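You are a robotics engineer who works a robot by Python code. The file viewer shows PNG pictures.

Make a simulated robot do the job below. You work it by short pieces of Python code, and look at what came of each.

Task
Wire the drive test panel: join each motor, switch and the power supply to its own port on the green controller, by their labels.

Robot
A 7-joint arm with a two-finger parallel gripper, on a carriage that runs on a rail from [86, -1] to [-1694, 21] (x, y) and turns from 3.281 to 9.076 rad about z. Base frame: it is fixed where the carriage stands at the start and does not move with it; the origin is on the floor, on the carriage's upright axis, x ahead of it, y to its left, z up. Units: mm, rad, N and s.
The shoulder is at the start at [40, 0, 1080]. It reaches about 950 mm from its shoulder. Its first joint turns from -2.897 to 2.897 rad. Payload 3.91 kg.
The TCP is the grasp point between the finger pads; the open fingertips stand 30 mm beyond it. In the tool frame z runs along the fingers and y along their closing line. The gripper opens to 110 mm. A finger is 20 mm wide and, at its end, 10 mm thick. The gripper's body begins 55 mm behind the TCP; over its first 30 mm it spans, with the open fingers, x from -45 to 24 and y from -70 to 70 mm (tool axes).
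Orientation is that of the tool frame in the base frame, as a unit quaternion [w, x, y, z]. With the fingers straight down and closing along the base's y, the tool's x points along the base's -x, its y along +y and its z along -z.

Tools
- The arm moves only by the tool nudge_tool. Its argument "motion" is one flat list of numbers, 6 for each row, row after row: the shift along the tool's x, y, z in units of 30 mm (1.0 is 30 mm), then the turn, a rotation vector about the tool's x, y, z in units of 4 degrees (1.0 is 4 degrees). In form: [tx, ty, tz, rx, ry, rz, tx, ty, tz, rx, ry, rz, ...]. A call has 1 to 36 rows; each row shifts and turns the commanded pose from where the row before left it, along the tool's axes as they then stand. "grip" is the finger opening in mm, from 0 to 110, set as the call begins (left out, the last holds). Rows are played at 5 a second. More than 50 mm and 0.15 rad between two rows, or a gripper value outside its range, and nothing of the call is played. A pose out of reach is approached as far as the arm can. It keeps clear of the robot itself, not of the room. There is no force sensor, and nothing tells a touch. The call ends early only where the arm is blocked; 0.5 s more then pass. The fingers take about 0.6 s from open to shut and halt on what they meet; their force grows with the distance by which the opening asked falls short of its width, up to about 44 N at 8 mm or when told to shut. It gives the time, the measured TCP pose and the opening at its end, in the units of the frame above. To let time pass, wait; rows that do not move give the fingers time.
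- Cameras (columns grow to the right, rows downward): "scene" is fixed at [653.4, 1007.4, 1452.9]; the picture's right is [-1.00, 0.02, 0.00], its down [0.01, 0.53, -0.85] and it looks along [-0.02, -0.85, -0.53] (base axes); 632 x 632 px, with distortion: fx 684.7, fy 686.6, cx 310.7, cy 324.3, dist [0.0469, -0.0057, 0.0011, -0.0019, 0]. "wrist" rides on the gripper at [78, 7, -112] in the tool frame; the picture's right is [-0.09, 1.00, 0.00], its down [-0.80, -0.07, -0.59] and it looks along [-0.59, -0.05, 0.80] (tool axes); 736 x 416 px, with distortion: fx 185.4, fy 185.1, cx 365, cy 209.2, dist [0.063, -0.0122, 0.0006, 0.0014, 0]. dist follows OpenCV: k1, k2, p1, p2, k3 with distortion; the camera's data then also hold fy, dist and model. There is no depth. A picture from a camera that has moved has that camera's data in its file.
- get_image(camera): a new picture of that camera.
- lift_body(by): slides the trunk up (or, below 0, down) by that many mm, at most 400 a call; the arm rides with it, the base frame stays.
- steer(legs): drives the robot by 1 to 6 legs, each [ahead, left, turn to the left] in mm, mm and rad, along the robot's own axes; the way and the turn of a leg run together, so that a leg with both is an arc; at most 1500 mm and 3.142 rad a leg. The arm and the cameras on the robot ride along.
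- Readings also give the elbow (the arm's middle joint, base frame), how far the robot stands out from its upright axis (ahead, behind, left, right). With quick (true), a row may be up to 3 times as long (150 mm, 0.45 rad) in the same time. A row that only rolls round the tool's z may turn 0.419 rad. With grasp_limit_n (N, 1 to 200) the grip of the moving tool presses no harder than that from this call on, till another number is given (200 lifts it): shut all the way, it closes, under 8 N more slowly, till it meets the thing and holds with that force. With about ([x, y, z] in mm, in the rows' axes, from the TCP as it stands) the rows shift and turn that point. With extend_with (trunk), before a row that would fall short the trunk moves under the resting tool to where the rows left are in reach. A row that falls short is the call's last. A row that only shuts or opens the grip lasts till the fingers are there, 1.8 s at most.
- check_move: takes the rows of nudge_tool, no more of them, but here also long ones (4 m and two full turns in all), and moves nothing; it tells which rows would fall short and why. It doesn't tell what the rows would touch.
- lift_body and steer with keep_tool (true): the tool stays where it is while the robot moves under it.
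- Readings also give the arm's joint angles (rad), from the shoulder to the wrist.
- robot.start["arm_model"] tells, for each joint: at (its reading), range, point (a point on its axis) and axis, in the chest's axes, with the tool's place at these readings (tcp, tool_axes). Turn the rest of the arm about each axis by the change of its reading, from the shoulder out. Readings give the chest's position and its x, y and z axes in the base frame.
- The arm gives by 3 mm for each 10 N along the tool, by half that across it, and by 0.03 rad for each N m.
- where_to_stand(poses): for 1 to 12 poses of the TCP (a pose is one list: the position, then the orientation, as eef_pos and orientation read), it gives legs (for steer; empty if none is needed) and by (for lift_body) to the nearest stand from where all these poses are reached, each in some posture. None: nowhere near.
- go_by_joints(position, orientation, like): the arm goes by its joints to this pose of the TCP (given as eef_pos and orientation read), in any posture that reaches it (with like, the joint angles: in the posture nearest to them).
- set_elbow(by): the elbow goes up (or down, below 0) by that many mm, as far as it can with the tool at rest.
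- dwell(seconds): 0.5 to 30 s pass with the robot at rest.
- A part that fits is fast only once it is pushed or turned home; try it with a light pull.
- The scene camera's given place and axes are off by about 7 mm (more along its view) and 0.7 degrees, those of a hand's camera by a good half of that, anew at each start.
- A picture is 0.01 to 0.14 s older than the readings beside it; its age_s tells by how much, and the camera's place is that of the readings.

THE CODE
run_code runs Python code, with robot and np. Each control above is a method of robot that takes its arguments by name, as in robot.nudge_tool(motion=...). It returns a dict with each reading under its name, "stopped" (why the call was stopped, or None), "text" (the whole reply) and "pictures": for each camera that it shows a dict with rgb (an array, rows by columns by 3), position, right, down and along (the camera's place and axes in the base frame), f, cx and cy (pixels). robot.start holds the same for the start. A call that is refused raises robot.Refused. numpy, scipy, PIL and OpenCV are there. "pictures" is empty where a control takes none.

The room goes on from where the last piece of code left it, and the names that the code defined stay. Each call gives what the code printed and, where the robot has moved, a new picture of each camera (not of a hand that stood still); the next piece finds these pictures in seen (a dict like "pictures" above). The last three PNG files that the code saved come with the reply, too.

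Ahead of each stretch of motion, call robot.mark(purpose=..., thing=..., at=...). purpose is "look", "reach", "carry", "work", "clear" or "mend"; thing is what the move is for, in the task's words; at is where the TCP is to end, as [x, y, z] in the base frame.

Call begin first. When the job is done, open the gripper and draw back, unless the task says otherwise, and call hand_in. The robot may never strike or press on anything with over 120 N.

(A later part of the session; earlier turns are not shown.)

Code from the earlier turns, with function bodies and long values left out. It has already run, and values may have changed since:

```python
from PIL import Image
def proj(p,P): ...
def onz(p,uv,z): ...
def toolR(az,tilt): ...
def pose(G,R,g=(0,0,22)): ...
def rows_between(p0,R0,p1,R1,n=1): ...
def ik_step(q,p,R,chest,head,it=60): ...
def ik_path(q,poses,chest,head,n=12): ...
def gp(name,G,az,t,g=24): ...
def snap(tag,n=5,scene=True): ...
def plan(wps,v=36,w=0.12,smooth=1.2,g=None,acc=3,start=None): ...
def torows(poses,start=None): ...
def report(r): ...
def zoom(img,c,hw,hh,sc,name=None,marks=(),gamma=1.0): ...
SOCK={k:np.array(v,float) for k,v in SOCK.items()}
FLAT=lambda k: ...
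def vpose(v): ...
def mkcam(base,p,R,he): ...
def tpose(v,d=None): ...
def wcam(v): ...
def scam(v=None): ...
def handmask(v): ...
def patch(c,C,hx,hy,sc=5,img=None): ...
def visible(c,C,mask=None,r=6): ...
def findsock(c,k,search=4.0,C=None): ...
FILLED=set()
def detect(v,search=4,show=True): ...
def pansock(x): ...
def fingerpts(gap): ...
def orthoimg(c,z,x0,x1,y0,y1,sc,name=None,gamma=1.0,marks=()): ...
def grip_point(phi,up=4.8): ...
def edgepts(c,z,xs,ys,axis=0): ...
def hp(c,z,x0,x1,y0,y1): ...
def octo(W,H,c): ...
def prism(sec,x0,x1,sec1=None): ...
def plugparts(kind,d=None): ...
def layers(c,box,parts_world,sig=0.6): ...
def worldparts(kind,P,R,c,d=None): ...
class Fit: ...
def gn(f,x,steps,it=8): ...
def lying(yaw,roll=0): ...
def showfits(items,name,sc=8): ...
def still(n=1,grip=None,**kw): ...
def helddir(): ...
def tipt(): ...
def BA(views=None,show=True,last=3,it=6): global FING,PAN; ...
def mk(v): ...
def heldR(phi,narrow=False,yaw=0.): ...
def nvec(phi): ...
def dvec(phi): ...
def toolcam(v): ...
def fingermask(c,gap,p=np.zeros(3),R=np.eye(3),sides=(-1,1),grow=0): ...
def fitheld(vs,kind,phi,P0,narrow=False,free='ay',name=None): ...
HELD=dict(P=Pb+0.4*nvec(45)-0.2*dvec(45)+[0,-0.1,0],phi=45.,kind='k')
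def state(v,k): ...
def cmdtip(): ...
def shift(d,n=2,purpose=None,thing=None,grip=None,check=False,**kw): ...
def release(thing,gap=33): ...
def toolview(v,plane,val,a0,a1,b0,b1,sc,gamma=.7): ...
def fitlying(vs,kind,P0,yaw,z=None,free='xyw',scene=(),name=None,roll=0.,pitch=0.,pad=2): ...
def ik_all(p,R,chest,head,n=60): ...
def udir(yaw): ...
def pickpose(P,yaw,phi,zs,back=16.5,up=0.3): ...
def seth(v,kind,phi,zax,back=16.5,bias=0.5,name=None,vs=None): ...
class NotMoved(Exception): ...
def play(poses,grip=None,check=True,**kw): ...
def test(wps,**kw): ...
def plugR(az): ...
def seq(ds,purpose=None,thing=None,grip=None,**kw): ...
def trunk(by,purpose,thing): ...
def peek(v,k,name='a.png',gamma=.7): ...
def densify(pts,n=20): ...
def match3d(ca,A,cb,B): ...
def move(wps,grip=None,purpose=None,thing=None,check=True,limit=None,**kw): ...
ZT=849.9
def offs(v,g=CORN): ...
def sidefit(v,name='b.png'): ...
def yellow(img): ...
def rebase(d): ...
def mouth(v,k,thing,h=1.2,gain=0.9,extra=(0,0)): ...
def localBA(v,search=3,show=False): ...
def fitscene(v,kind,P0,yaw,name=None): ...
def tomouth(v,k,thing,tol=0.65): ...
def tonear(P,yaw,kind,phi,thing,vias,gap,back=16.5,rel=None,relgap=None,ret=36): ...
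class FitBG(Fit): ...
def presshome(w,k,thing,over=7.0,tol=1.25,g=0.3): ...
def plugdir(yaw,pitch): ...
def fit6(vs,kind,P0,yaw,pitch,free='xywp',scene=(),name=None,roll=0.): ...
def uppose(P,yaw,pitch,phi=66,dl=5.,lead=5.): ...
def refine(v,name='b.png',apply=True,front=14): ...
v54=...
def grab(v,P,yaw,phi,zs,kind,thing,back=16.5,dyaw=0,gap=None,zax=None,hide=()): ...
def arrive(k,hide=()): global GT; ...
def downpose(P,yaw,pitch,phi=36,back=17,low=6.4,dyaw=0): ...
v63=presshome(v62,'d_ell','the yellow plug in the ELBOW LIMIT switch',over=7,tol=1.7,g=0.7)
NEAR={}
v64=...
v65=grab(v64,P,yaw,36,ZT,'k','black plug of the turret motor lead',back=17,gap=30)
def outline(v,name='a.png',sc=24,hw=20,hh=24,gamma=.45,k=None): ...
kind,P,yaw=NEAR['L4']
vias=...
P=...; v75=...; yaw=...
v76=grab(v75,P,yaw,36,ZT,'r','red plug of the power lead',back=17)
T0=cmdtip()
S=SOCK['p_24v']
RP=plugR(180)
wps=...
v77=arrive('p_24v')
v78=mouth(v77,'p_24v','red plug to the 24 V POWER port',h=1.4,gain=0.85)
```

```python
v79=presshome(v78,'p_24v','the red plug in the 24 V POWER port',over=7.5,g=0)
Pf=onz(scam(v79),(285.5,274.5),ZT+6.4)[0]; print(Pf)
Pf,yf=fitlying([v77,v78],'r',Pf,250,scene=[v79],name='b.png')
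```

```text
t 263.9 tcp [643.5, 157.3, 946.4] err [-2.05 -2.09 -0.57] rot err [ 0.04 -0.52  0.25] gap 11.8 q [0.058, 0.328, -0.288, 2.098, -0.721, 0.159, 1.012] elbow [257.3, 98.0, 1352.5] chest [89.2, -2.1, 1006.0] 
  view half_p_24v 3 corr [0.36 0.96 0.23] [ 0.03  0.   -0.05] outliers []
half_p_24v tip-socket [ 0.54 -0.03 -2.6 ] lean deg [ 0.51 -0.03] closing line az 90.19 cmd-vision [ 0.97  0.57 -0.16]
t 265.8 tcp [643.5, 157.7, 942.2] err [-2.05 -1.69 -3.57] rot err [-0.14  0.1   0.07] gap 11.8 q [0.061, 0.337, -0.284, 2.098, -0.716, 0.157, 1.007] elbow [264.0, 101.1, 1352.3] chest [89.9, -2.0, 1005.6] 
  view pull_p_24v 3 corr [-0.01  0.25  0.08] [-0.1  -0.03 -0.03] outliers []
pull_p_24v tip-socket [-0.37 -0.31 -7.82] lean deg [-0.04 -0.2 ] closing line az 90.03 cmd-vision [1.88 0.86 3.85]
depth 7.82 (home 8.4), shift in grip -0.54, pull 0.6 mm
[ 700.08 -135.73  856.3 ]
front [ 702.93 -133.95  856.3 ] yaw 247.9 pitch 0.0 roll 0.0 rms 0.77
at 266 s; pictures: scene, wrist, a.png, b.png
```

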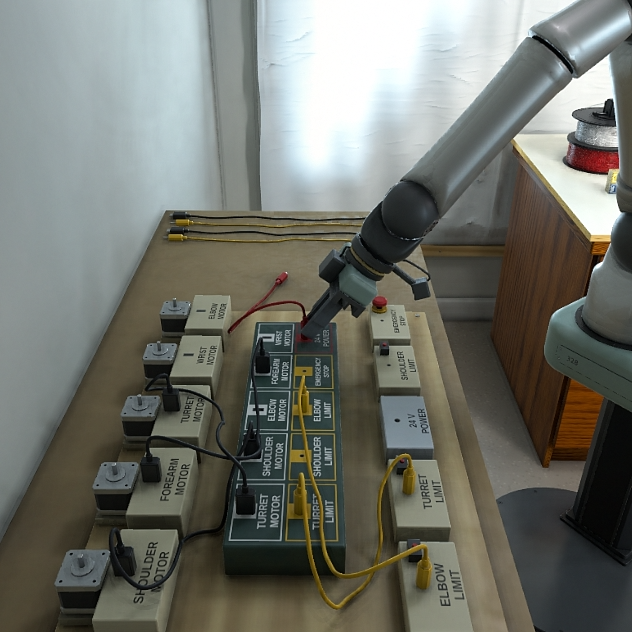

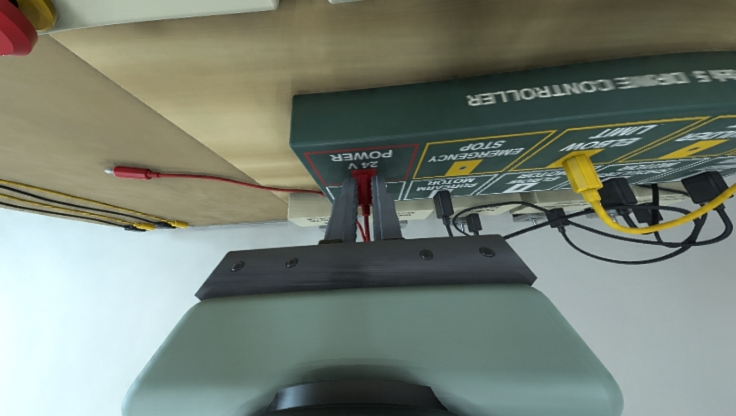

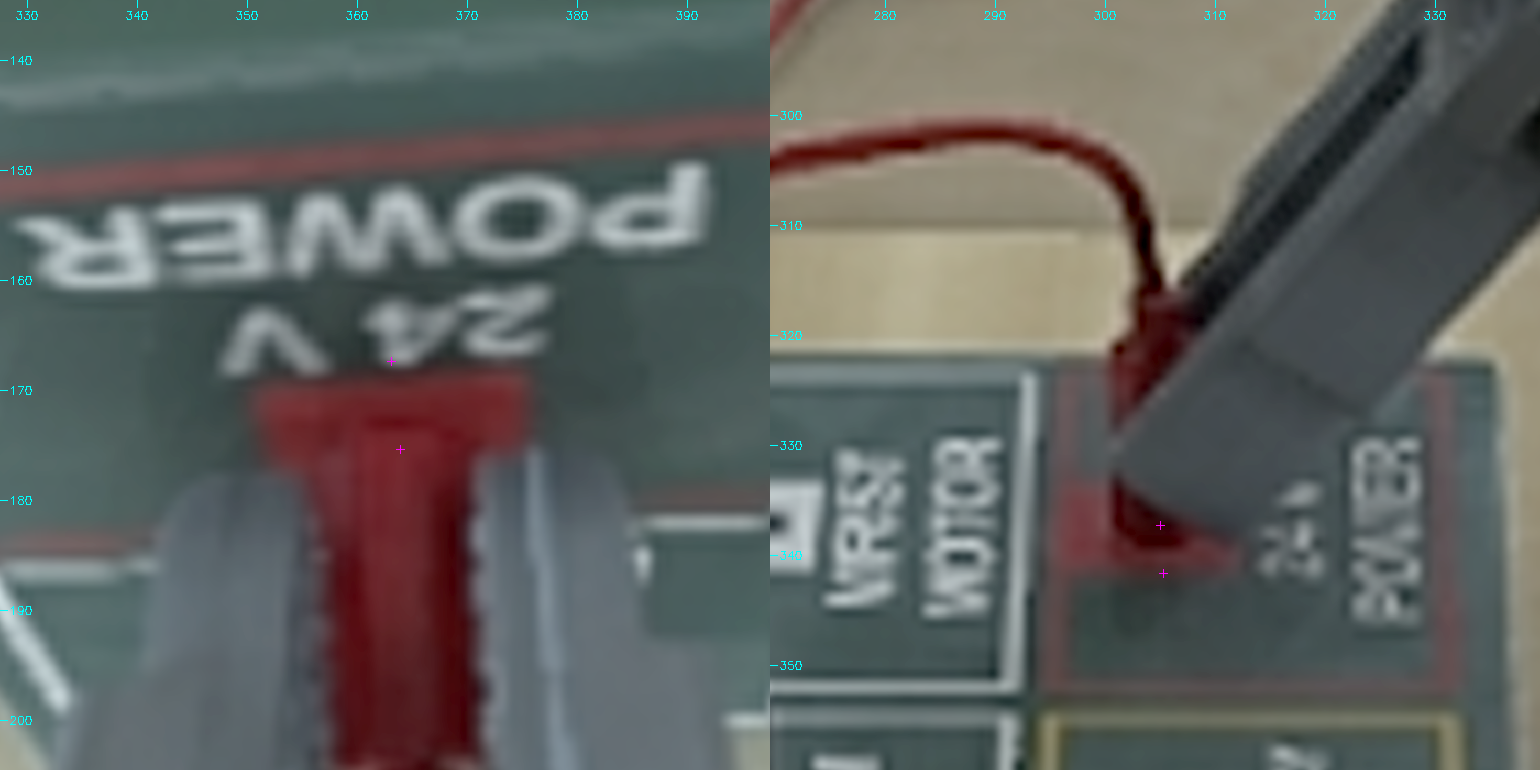

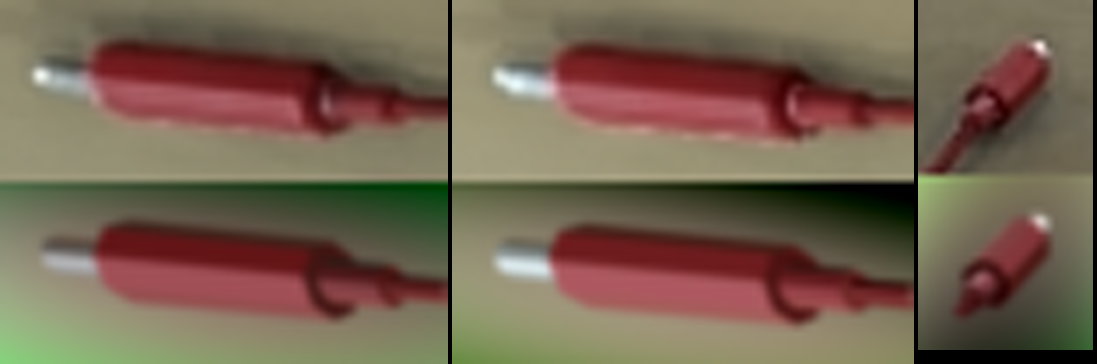

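```python
def prof(v,u0,u1,r0,r1,cam='w'):
    im=(v['w']['rgb'] if cam=='w' else v['s']).astype(float)
    for r in range(r0,r1): print(r,im[r,u0:u1+1].mean(0).round(0).tolist(),end=' | ')
    print()
S=SOCK['p_24v']
for v in (v78,v79):
    c=wcam(v); p,R=tpose(v)
    print(v['tag'],'edge if flush',proj(c,[S+[-6.3,0,0],S+[-6.3,0,1]]).round(2).tolist(),'model edge',proj(c,[p+R@(HELD['P']+6.3*nvec(HELD['phi']))]).round(2))
    prof(v,362,364,168,178)
S=SOCK['d_ell']; print('yellow ref',proj(wcam(v63),[S+[-6.3,0,0]]).round(2)); prof(v63,362,364,166,176)
A=zoom(v79['w']['rgb'],(363,175),20,16,24,None,gamma=.6); B=zoom(v79['s'],(305,330),20,16,24,None,gamma=.6)
Image.fromarray(np.hstack([A,B])).save('a.png')
print(proj(scam(v79),[SOCK['p_24v']+[0,6.3,0],SOCK['p_24v']+[0,6.3,1]])); prof(v79,304,305,335,344,'s')
```

```text
mouth_p_24v edge if flush [[361.98, 161.8], [362.03, 162.82]] model edge [[362.98 172.99]]
168 [57.0, 35.0, 39.0] | 169 [59.0, 37.0, 42.0] | 170 [57.0, 36.0, 40.0] | 171 [62.0, 37.0, 41.0] | 172 [80.0, 40.0, 43.0] | 173 [86.0, 21.0, 24.0] | 174 [113.0, 29.0, 32.0] | 175 [121.0, 29.0, 32.0] | 176 [123.0, 29.0, 33.0] | 177 [121.0, 30.0, 34.0] | 
pull_p_24v edge if flush [[363.28, 171.92], [363.34, 172.97]] model edge [[362.98 172.99]]
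168 [40.0, 32.0, 33.0] | 169 [48.0, 20.0, 21.0] | 170 [69.0, 22.0, 24.0] | 171 [74.0, 17.0, 20.0] | 172 [72.0, 13.0, 16.0] | 173 [66.0, 5.0, 8.0] | 174 [80.0, 15.0, 19.0] | 175 [85.0, 17.0, 21.0] | 176 [86.0, 18.0, 22.0] | 177 [85.0, 17.0, 22.0] | 
yellow ref [[361.87 169.57]]
166 [76.0, 78.0, 66.0] | 167 [76.0, 77.0, 65.0] | 168 [75.0, 75.0, 60.0] | 169 [79.0, 77.0, 55.0] | 170 [75.0, 67.0, 34.0] | 171 [70.0, 58.0, 17.0] | 172 [79.0, 64.0, 17.0] | 173 [83.0, 68.0, 18.0] | 174 [86.0, 70.0, 19.0] | 175 [86.0, 70.0, 19.0] | 
[[304.99 339.61]
 [304.99 339.03]]
335 [35.0, 30.0, 31.0] | 336 [22.0, 8.0, 9.0] | 337 [24.0, 2.0, 2.0] | 338 [28.0, 1.0, 2.0] | 339 [29.0, 0.0, 0.0] | 340 [54.0, 19.0, 20.0] | 341 [46.0, 20.0, 20.0] | 342 [34.0, 24.0, 24.0] | 343 [25.0, 27.0, 26.0] |
at 266 s; pictures: a.png
```

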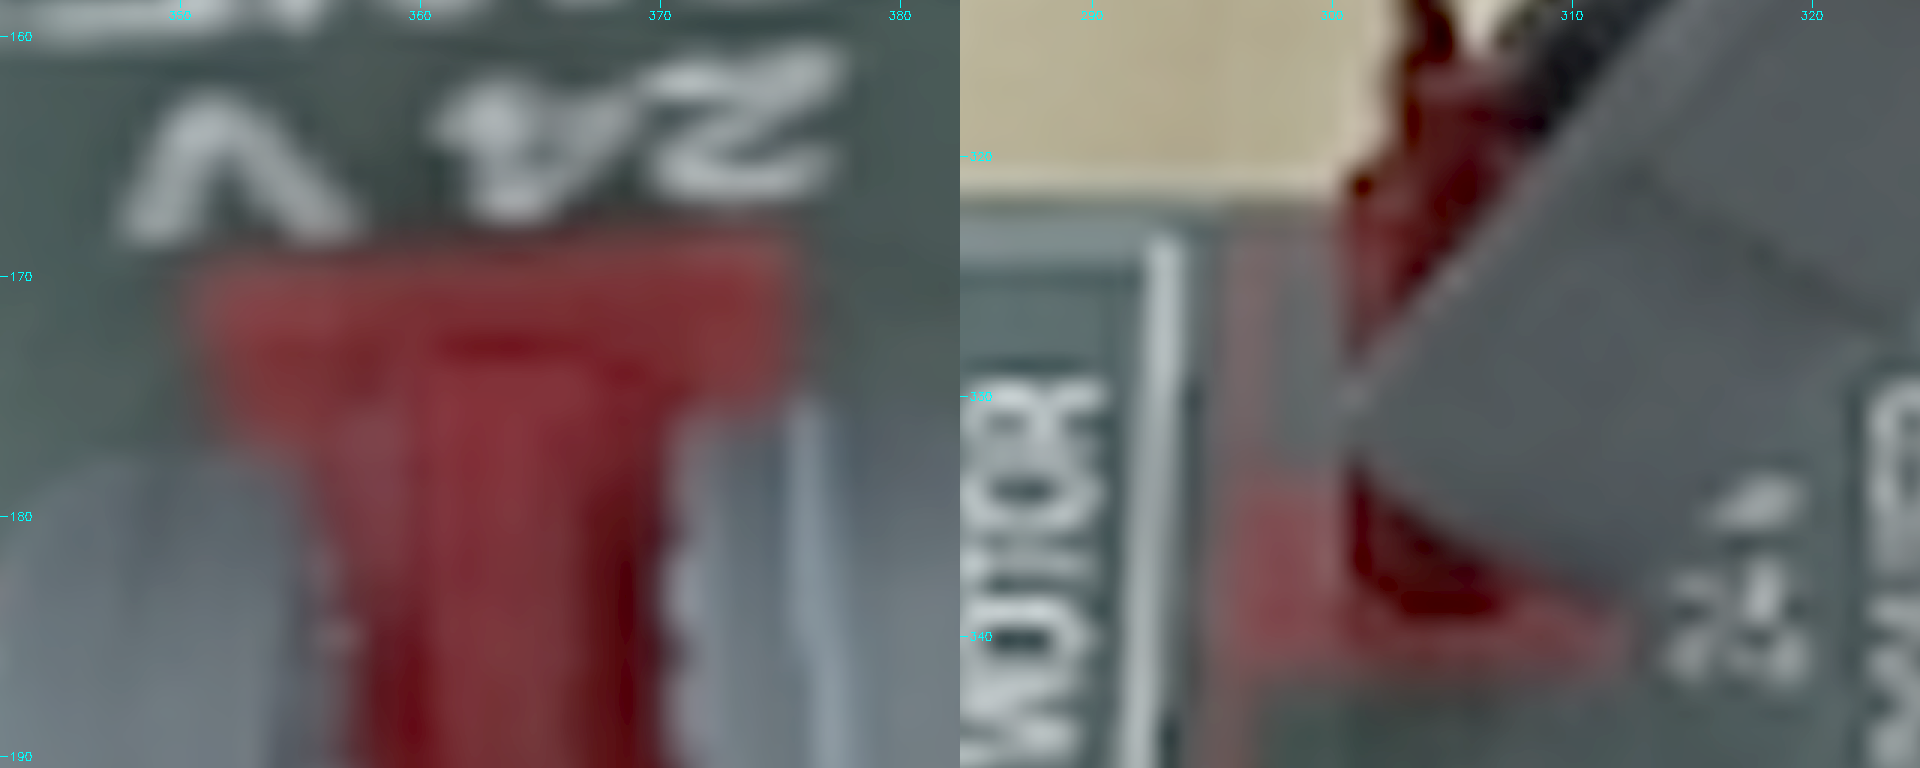

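```python
vias=[(np.array([630,115,1010.]),toolR(192,-22)),(np.array([675,-10,1010.]),toolR(222,18))]
v80,P,yaw=tonear(Pf,yf,'r',36,'free red plug of the power lead',vias,25,back=17,rel='red plug in the 24 V POWER port',relgap=25,ret=38)
```

```text
t 266.4 tcp [645.1, 157.6, 944.3] err [-0.45 -1.79 -1.47] rot err [-0.04  0.1   0.11] gap 24.8 q [0.073, 0.332, -0.272, 2.096, -0.709, 0.161, 0.997] elbow [262.8, 96.4, 1351.6] chest [89.6, -2.0, 1005.9] 
t 271.4 tcp [714.9, -100.7, 898.6] err [-2.49 -2.32 -1.32] rot err [-0.16  0.01  0.19] gap 24.8 q [0.579, 0.974, -0.014, 1.189, -0.819, 1.518, -0.86] elbow [456.4, 39.9, 1187.1] chest [89.4, -2.1, 1005.9] 
front [ 702.63 -134.95  856.3 ] yaw 247.1 pitch 0.0 roll 0.0 rms 0.72
at 271 s; pictures: scene, wrist, a.png
```

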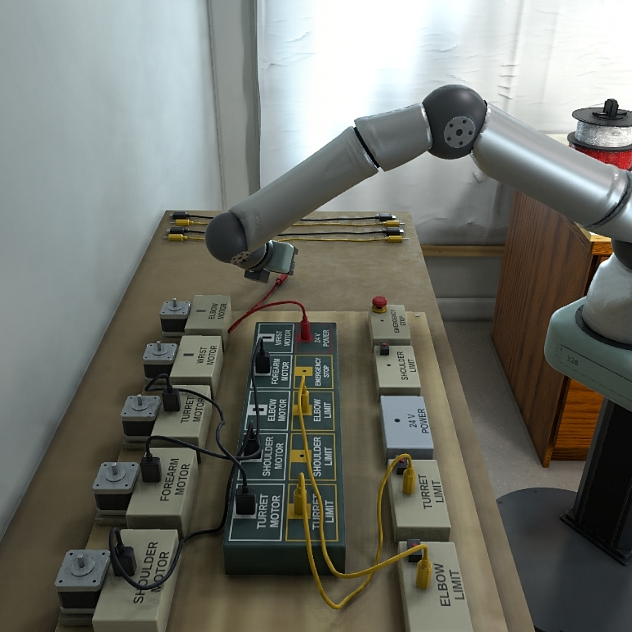

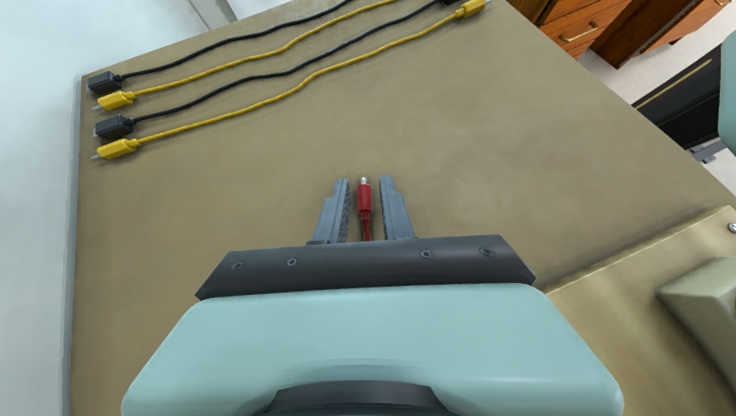

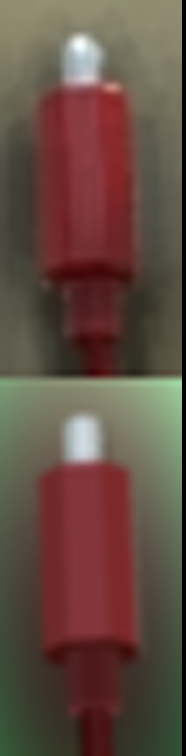

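```python
v81=grab(v80,P,yaw,36,ZT,'r','free red plug of the power lead',back=17)
GT=tipt(); T0=cmdtip(); S=SOCK['d_24v']; RP=plugR(180); print(T0,HELD)
wps=[(T0+[0,6,60],toolR(247,50),24),((672,-70,1010),toolR(236,16)),((622,40,1130),toolR(214,-18)),((578,190,1150),toolR(192,-35)),((552,310,1030),toolR(181,-36)),(S+[0,0,40],RP),(S+[0,0,7],RP,12)]
print(test(wps,v=42,w=0.135))
assert abs(HELD['P'][2]-38.8)<2.5
move(wps,v=42,w=0.135,purpose='carry',thing='red plug to the 24 V POWER supply')
v82=arrive('d_24v')
```

```text
t 272.6 tcp [716.0, -102.4, 875.6] err [-1.73 -1.34 -0.57] rot err [-0.01 -0.14 -0.23] gap 24.8 q [0.583, 1.019, -0.019, 1.168, -0.81, 1.506, -0.836] elbow [465.8, 39.5, 1170.3] chest [89.4, -2.0, 1005.9] 
t 273.2 tcp [715.7, -102.4, 875.5] err [-2.03 -1.34 -0.67] rot err [-0.07 -0.05 -0.26] gap 12.0 q [0.583, 1.021, -0.019, 1.164, -0.808, 1.51, -0.838] elbow [466.2, 41.7, 1170.7] chest [89.2, -1.9, 1005.9] 
corner z 849.3 delta 7.30 phi 36.0 front [ 4.95  0.5  38.16] ahead of corner 15.4 1.08
[ 700.64 -140.41  857.44] {'P': array([ 4.77,  0.47, 38.43]), 'phi': np.float64(35.98082338794409), 'kind': 'r', 'narrow': False}
every row is in reach
t 279.4 tcp [525.7, 327.1, 936.1] err [-0.45 -0.9  -4.17] rot err [-0.04 -0.24  0.11] gap 12.0 q [0.419, 0.4, 0.709, 2.128, -1.351, 0.724, 1.915] elbow [287.1, 85.2, 1343.9] chest [89.7, -2.1, 1005.6] 
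  view near_d_24v 4 corr [-0.18 -0.62  0.27] [-0.11  0.08 -0.03] outliers []
refine h 0.35 delta 7.35 front [ 4.85 -0.25 37.95] cost [25. 25. 22. 17. 11.  6.  1.  0.  3.  8. 17. 30. 36.]
near_d_24v tip-socket [-0.87 -1.92  3.79] lean deg [ 0.17 -0.14] closing line az 90.16 cmd-vision [0.52 1.19 3.58]
at 279 s; pictures: scene, wrist, c.png, b.png, a.png
```

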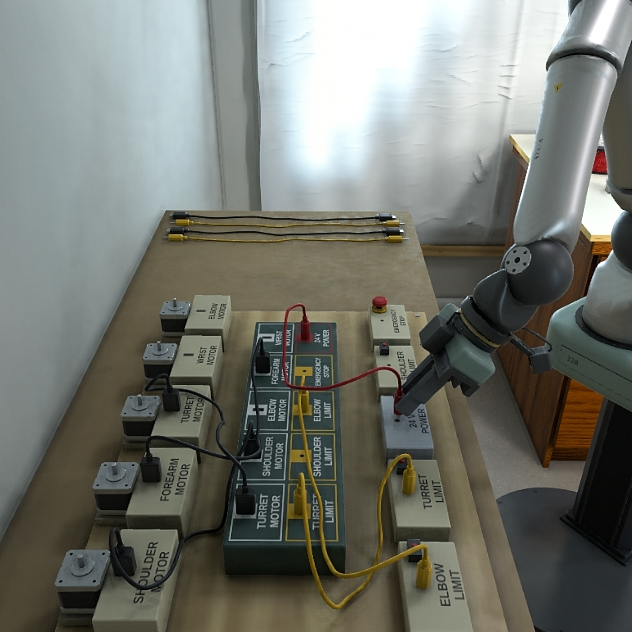

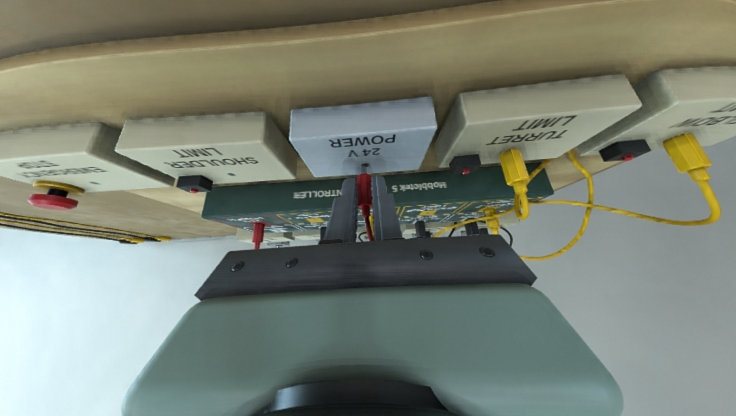

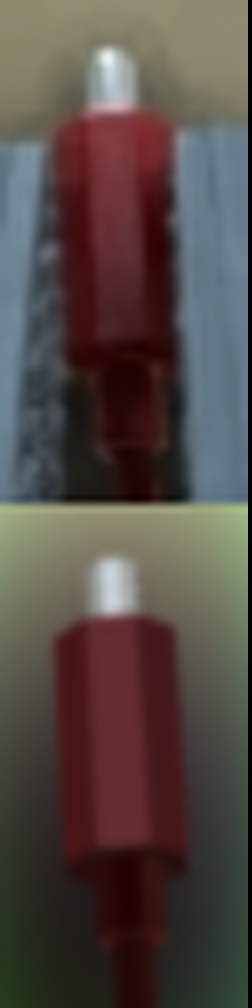

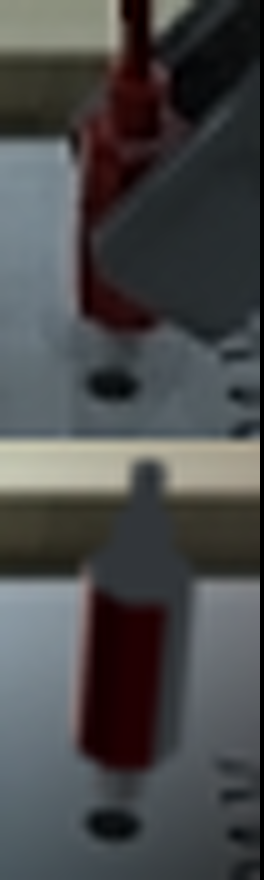

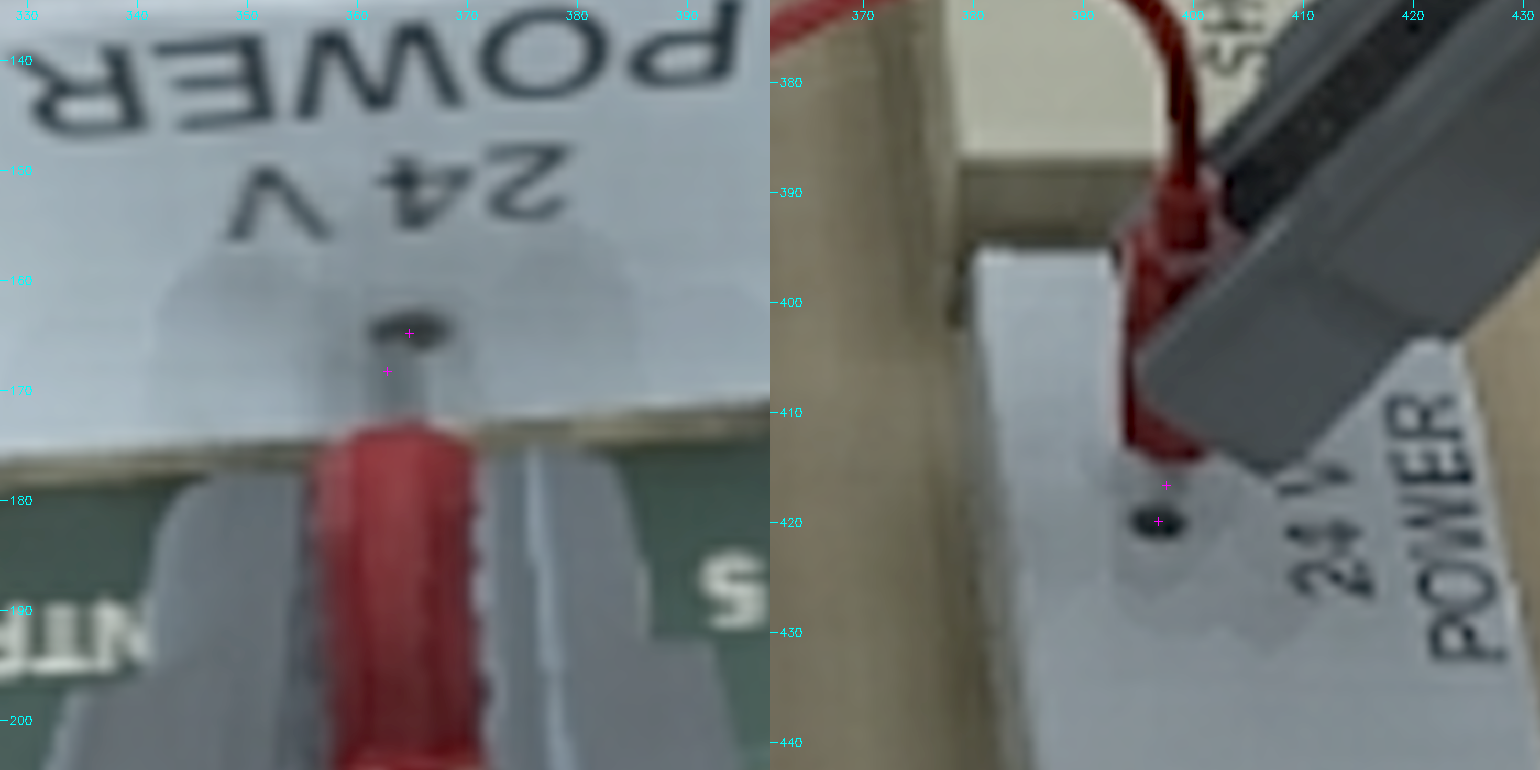

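```python
HELD['phi']=37.5; HELD['P'][1]=0.15; GT=tipt()
e=state(v82,'d_24v'); RP=plugR(180)
T=cmdtip()+np.array([-e[0]*0.8,-e[1]*0.8,-(e[2]-1.6)])
move([(T,RP)],v=3,w=0.02,purpose='carry',thing='red plug to the 24 V POWER supply')
FILLED.add('d_24v'); v83=snap('mouth_d_24v'); localBA(v83); state(v83,'d_24v'); peek(v83,'d_24v')
```

```text
near_d_24v tip-socket [-1.11 -1.51  3.79] lean deg [-1.35 -0.14] closing line az 90.16 cmd-vision [0.52 1.19 3.58]
t 280.2 tcp [523.8, 328.6, 935.9] err [-2.12 -0.62 -1.69] rot err [-0.15  0.05  0.07] gap 12.0 q [0.396, 0.403, 0.698, 2.136, -1.395, 0.735, 1.965] elbow [287.6, 89.7, 1343.3] chest [89.5, -2.1, 1005.6] 
  view mouth_d_24v 3 corr [-0.06  0.93 -0.09] [-0.02  0.04 -0.02] outliers []
mouth_d_24v tip-socket [-1.71  0.83  2.55] lean deg [-0.05 -0.2 ] closing line az 90.09 cmd-vision [2.01 0.07 2.63]
at 280 s; pictures: scene, wrist, a.png
```

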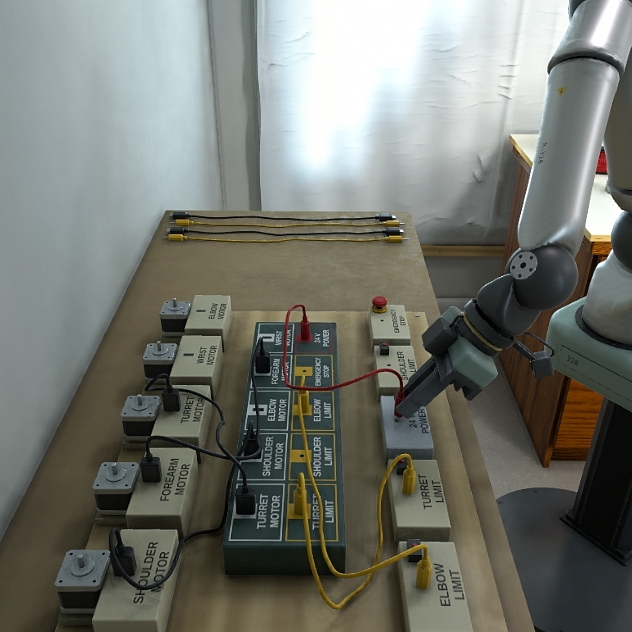

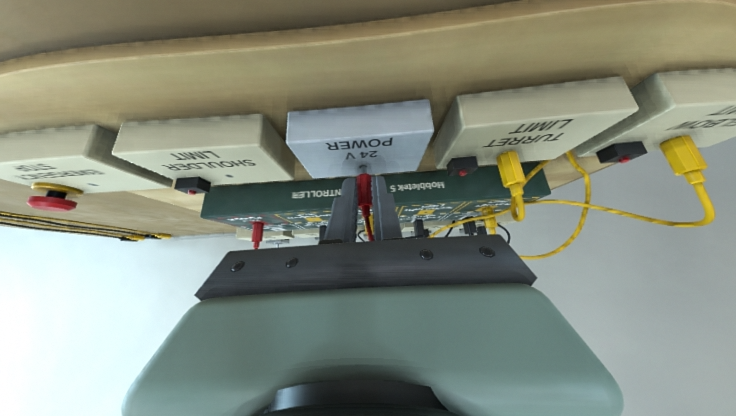

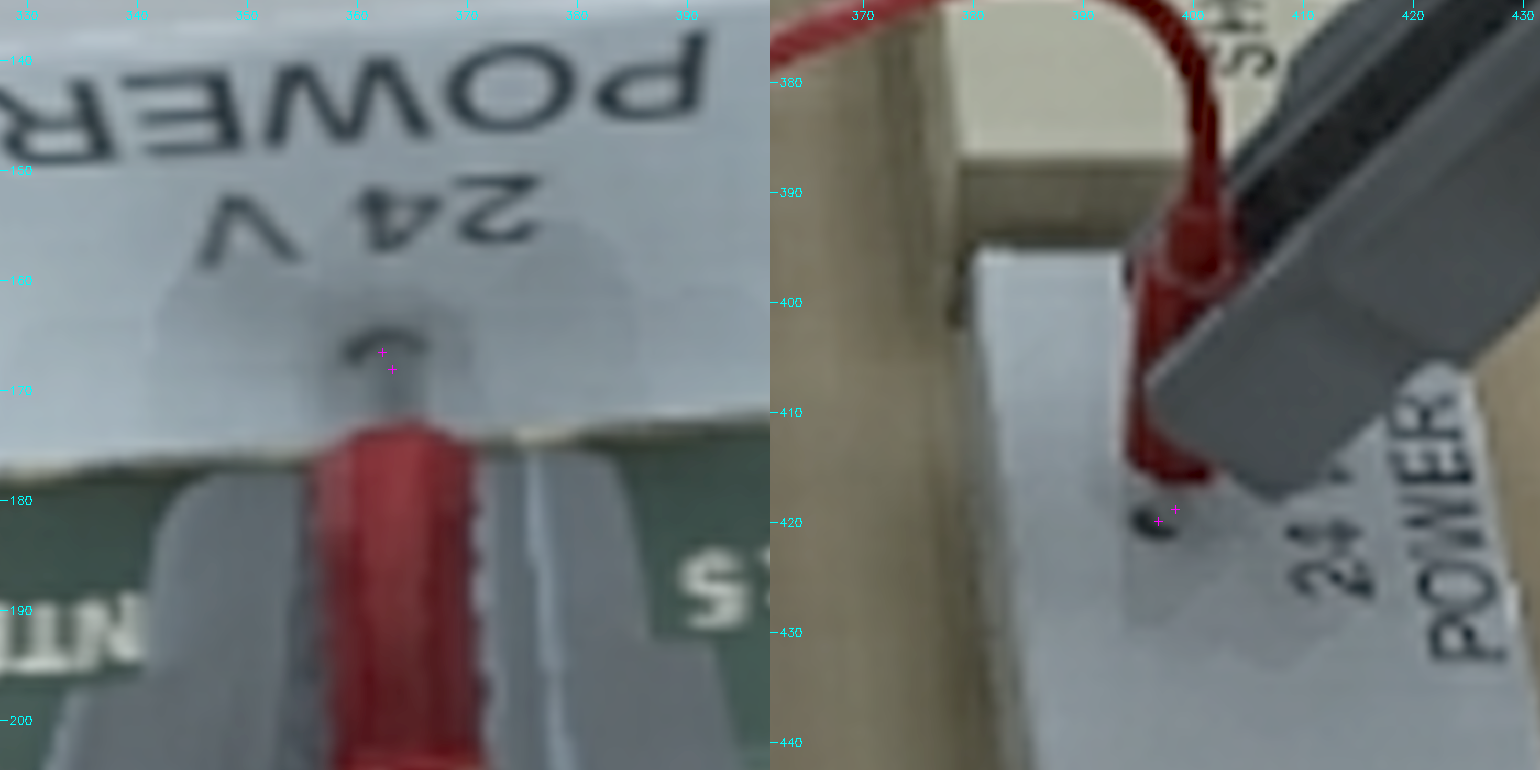

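```python
v84=presshome(v83,'d_24v','the red plug in the 24 V POWER supply',over=8,tol=2.0,g=0.65)
S=SOCK['d_24v']; print('edge if flush',proj(wcam(v84),[S+[-6.3,0,0]]).round(2)); prof(v84,362,364,168,178)
print(proj(scam(v84),[S+[0,6.3,0],S+[0,6.3,1]])); prof(v84,396,397,419,427,'s')
```

```text
t 281.3 tcp [525.2, 327.2, 928.6] err [-1.83 -1.47 -0.44] rot err [ 0.07 -0.42  0.15] gap 12.0 q [0.389, 0.415, 0.686, 2.143, -1.431, 0.73, 2.0] elbow [289.7, 89.3, 1340.6] chest [89.3, -2.2, 1005.7] 
  view half_d_24v 3 corr [ 0.23 -0.08  0.77] [ 0.02 -0.07  0.05] outliers []
half_d_24v tip-socket [-0.07  0.06 -2.66] lean deg [0.46 0.07] closing line az 90.22 cmd-vision [ 1.48  0.29 -0.7 ]
t 283.3 tcp [525.8, 327.8, 924.1] err [-1.23 -0.87 -3.74] rot err [-0.15 -0.06  0.07] gap 12.0 q [0.384, 0.424, 0.679, 2.142, -1.433, 0.73, 2.002] elbow [295.5, 90.0, 1339.4] chest [89.6, -2.1, 1005.3] 
  view pull_d_24v 2 corr [-0.1   0.15  0.24] [-0.03 -0.   -0.04] outliers []
pull_d_24v tip-socket [ 0.29 -0.1  -7.9 ] lean deg [ 0.09 -0.1 ] closing line az 90.08 cmd-vision [1.12 0.46 3.34]
depth 7.90 (home 8.4), shift in grip -0.14, pull 0.7 mm
edge if flush [[363.09 172.71]]
168 [60.0, 67.0, 71.0] | 169 [64.0, 71.0, 76.0] | 170 [62.0, 69.0, 74.0] | 171 [58.0, 63.0, 68.0] | 172 [61.0, 59.0, 63.0] | 173 [76.0, 58.0, 62.0] | 174 [58.0, 22.0, 25.0] | 175 [69.0, 21.0, 24.0] | 176 [77.0, 23.0, 26.0] | 177 [79.0, 23.0, 26.0] | 
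[[397.35 423.16]
 [397.41 422.54]]
419 [32.0, 22.0, 24.0] | 420 [23.0, 6.0, 8.0] | 421 [24.0, 4.0, 4.0] | 422 [20.0, 4.0, 6.0] | 423 [40.0, 34.0, 36.0] | 424 [59.0, 60.0, 64.0] | 425 [56.0, 62.0, 65.0] | 426 [60.0, 68.0, 71.0] |
at 283 s; pictures: scene, wrist, a.png
```

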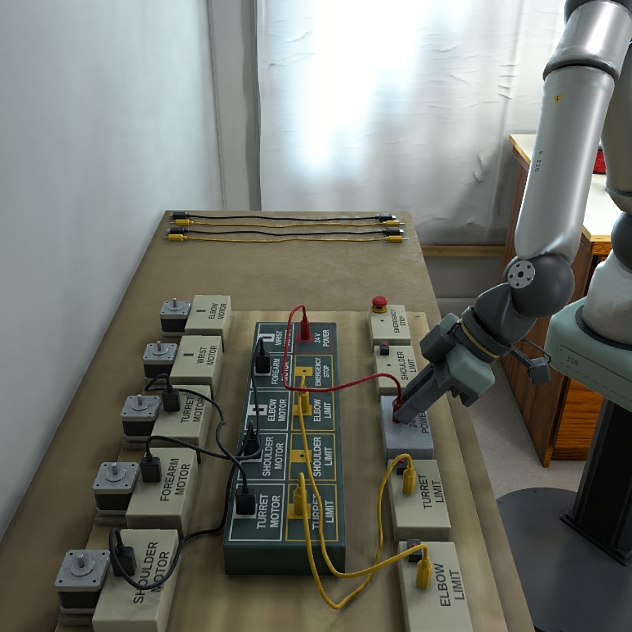

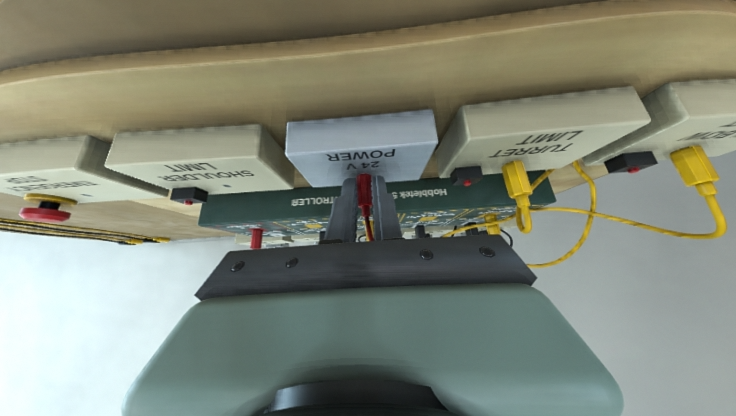

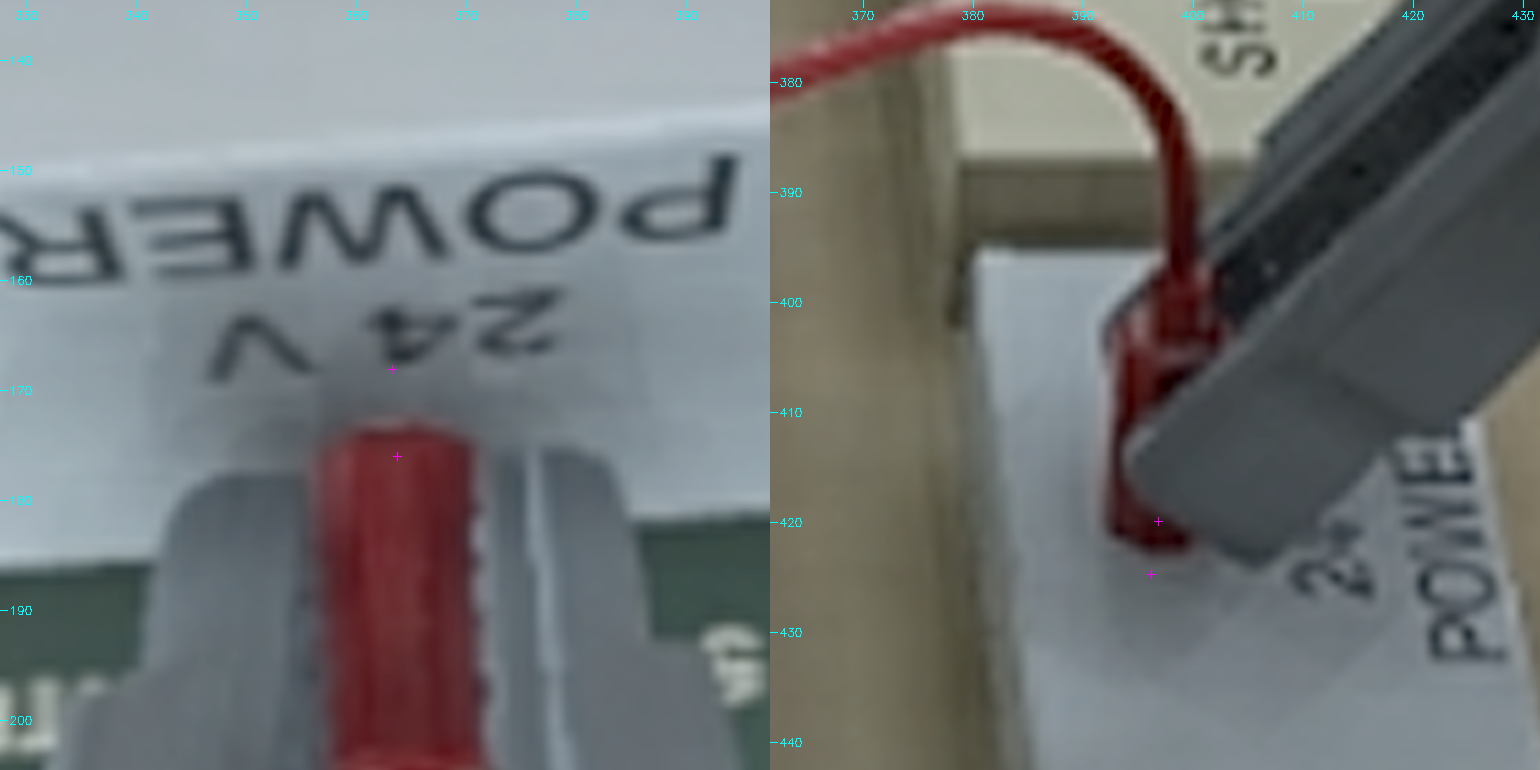

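```python
kind,P,yaw=NEAR['L3']
P,yaw=fitlying([v76,v65,v64],kind,P,yaw,name=None)
vias=[(np.array([508,290,1010.]),toolR(180,-25)),(np.array([510,100,1035.]),toolR(182,8)),(np.array([503,-120,990.]),toolR(183,38))]
v85,P,yaw=tonear(P,yaw,'y',36,'yellow plug of the emergency stop lead',vias,25,back=17,rel='red plug in the 24 V POWER supply',relgap=25,ret=36)
```

```text
front [ 463.58 -295.8   856.3 ] yaw 179.7 pitch 0.0 roll 0.0 rms 1.01
t 283.9 tcp [526.1, 327.1, 924.4] err [-0.93 -1.57 -3.44] rot err [-0.11 -0.06 -0.04] gap 24.5 q [0.386, 0.422, 0.677, 2.143, -1.433, 0.726, 2.004] elbow [294.3, 91.6, 1341.8] chest [89.6, -2.1, 1005.6] 
t 289.3 tcp [500.2, -297.4, 898.3] err [-1.78 -1.39 -1.62] rot err [ 0.15 -0.36  0.11] gap 24.5 q [1.363, 0.935, 0.332, 1.318, -0.6, 1.843, -0.272] elbow [375.9, -185.1, 1203.8] chest [89.7, -0.9, 1005.9] 
front [ 463.87 -294.96  856.3 ] yaw 179.3 pitch 0.0 roll 0.0 rms 0.82
at 289 s; pictures: scene, wrist, a.png
```

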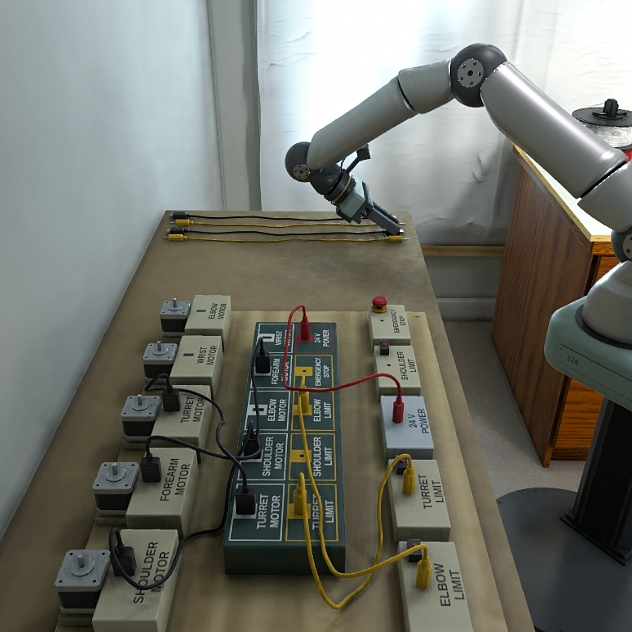

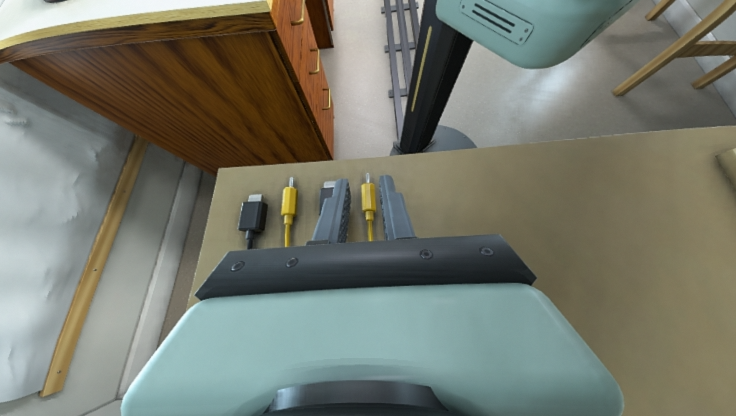

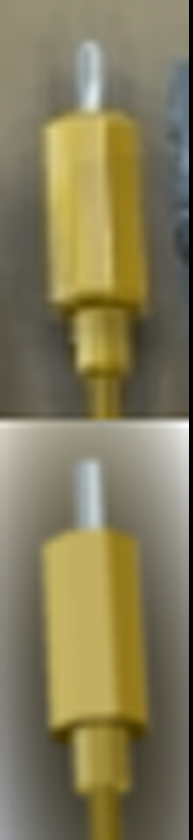

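```python
v86=grab(v85,P,yaw,36,ZT,'y','yellow plug of the emergency stop lead',back=17)
GT=tipt(); T0=cmdtip(); S=SOCK['d_estop']; print(T0,HELD)
def path(az):
    RP=plugR(az)
    return [(T0+[6,0,65],toolR(179,50),24),((512,-294,1000),toolR(180,18)),((570,-290,1115),toolR(180,-15)),((605,-250,1200),toolR(176,-33)),((585,-60,1130),toolR((az+180)/2,-36)),(S+[4,-5,105],toolR(az+3,-36)),(S+[0,0,42],RP),(S+[0,0,9],RP,12)]
for az in (120,135,150,180): print(az,test(path(az),v=42,w=0.135)[:600])
```

```text
t 290.5 tcp [498.7, -296.1, 876.9] err [-1.32 -1.38  0.25] rot err [-0.36 -0.1  -0.01] gap 24.4 q [1.358, 0.967, 0.318, 1.326, -0.597, 1.808, -0.246] elbow [380.4, -187.9, 1191.1] chest [89.8, -0.8, 1005.9] 
t 291.1 tcp [498.7, -296.3, 876.8] err [-1.32 -1.58  0.15] rot err [ 0.15 -0.26 -0.01] gap 11.7 q [1.36, 0.969, 0.319, 1.323, -0.595, 1.812, -0.255] elbow [381.0, -190.3, 1192.2] chest [89.8, -0.8, 1005.9] 
corner z 850.1 delta 6.54 phi 36.1 front [ 5.37  0.05 39.96] ahead of corner 17.1 1.66
[ 451.25 -294.08  857.69] {'P': array([ 5.49,  0.05, 39.86]), 'phi': np.float64(36.12817581215787), 'kind': 'y', 'narrow': False}
120 every row is in reach
135 every row is in reach
150 every row is in reach
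180 every row is in reach
at 291 s; pictures: scene, wrist, c.png
```

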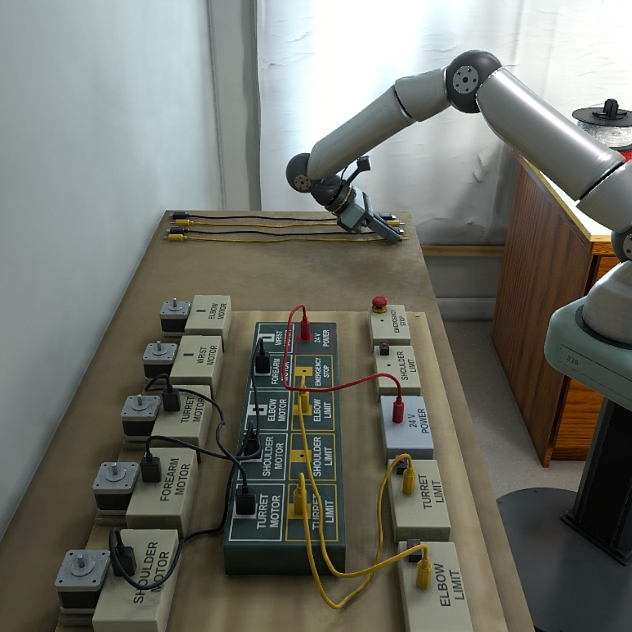

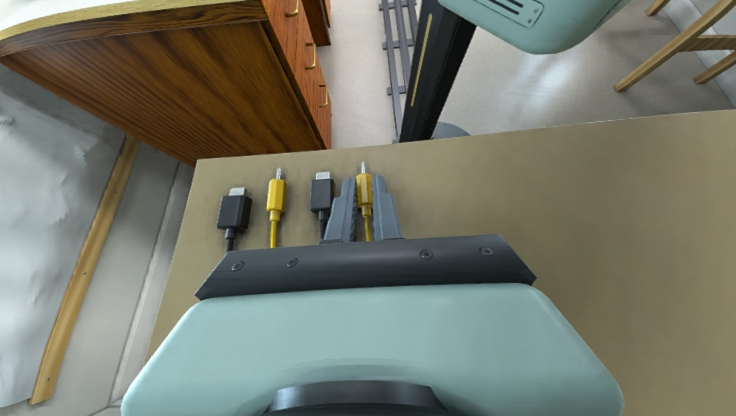

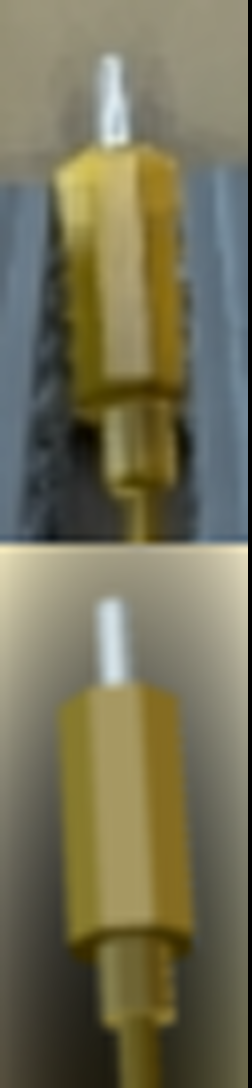

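```python
move(path(138),v=42,w=0.135,purpose='carry',thing='yellow plug to the EMERGENCY STOP switch')
v87=arrive('d_estop')
```

```text
t 297.7 tcp [527.0, 97.0, 946.1] err [-0.38 -0.26 -1.99] rot err [-0.27 -0.25 -0.22] gap 11.7 q [2.115, -0.74, 1.641, 2.316, 0.473, 0.431, 0.661] elbow [134.2, 284.2, 1286.5] chest [89.8, -0.8, 1005.6] 
  view near_d_estop 5 corr [-0.91 -0.49 -0.28] [ 0.02  0.05 -0.01] outliers ['p_wrm']
refine h 1.39 delta 8.08 front [ 5.52 -0.19 37.55] cost [14. 10.  5.  3.  2.  1.  0.  0.  0.  0.  1.  2.  3.]
near_d_estop tip-socket [-1.92  0.3   9.12] lean deg [ 0.14 -0.28] closing line az 47.84 cmd-vision [0.68 0.45 1.72]
at 298 s; pictures: scene, wrist, b.png, a.png
```

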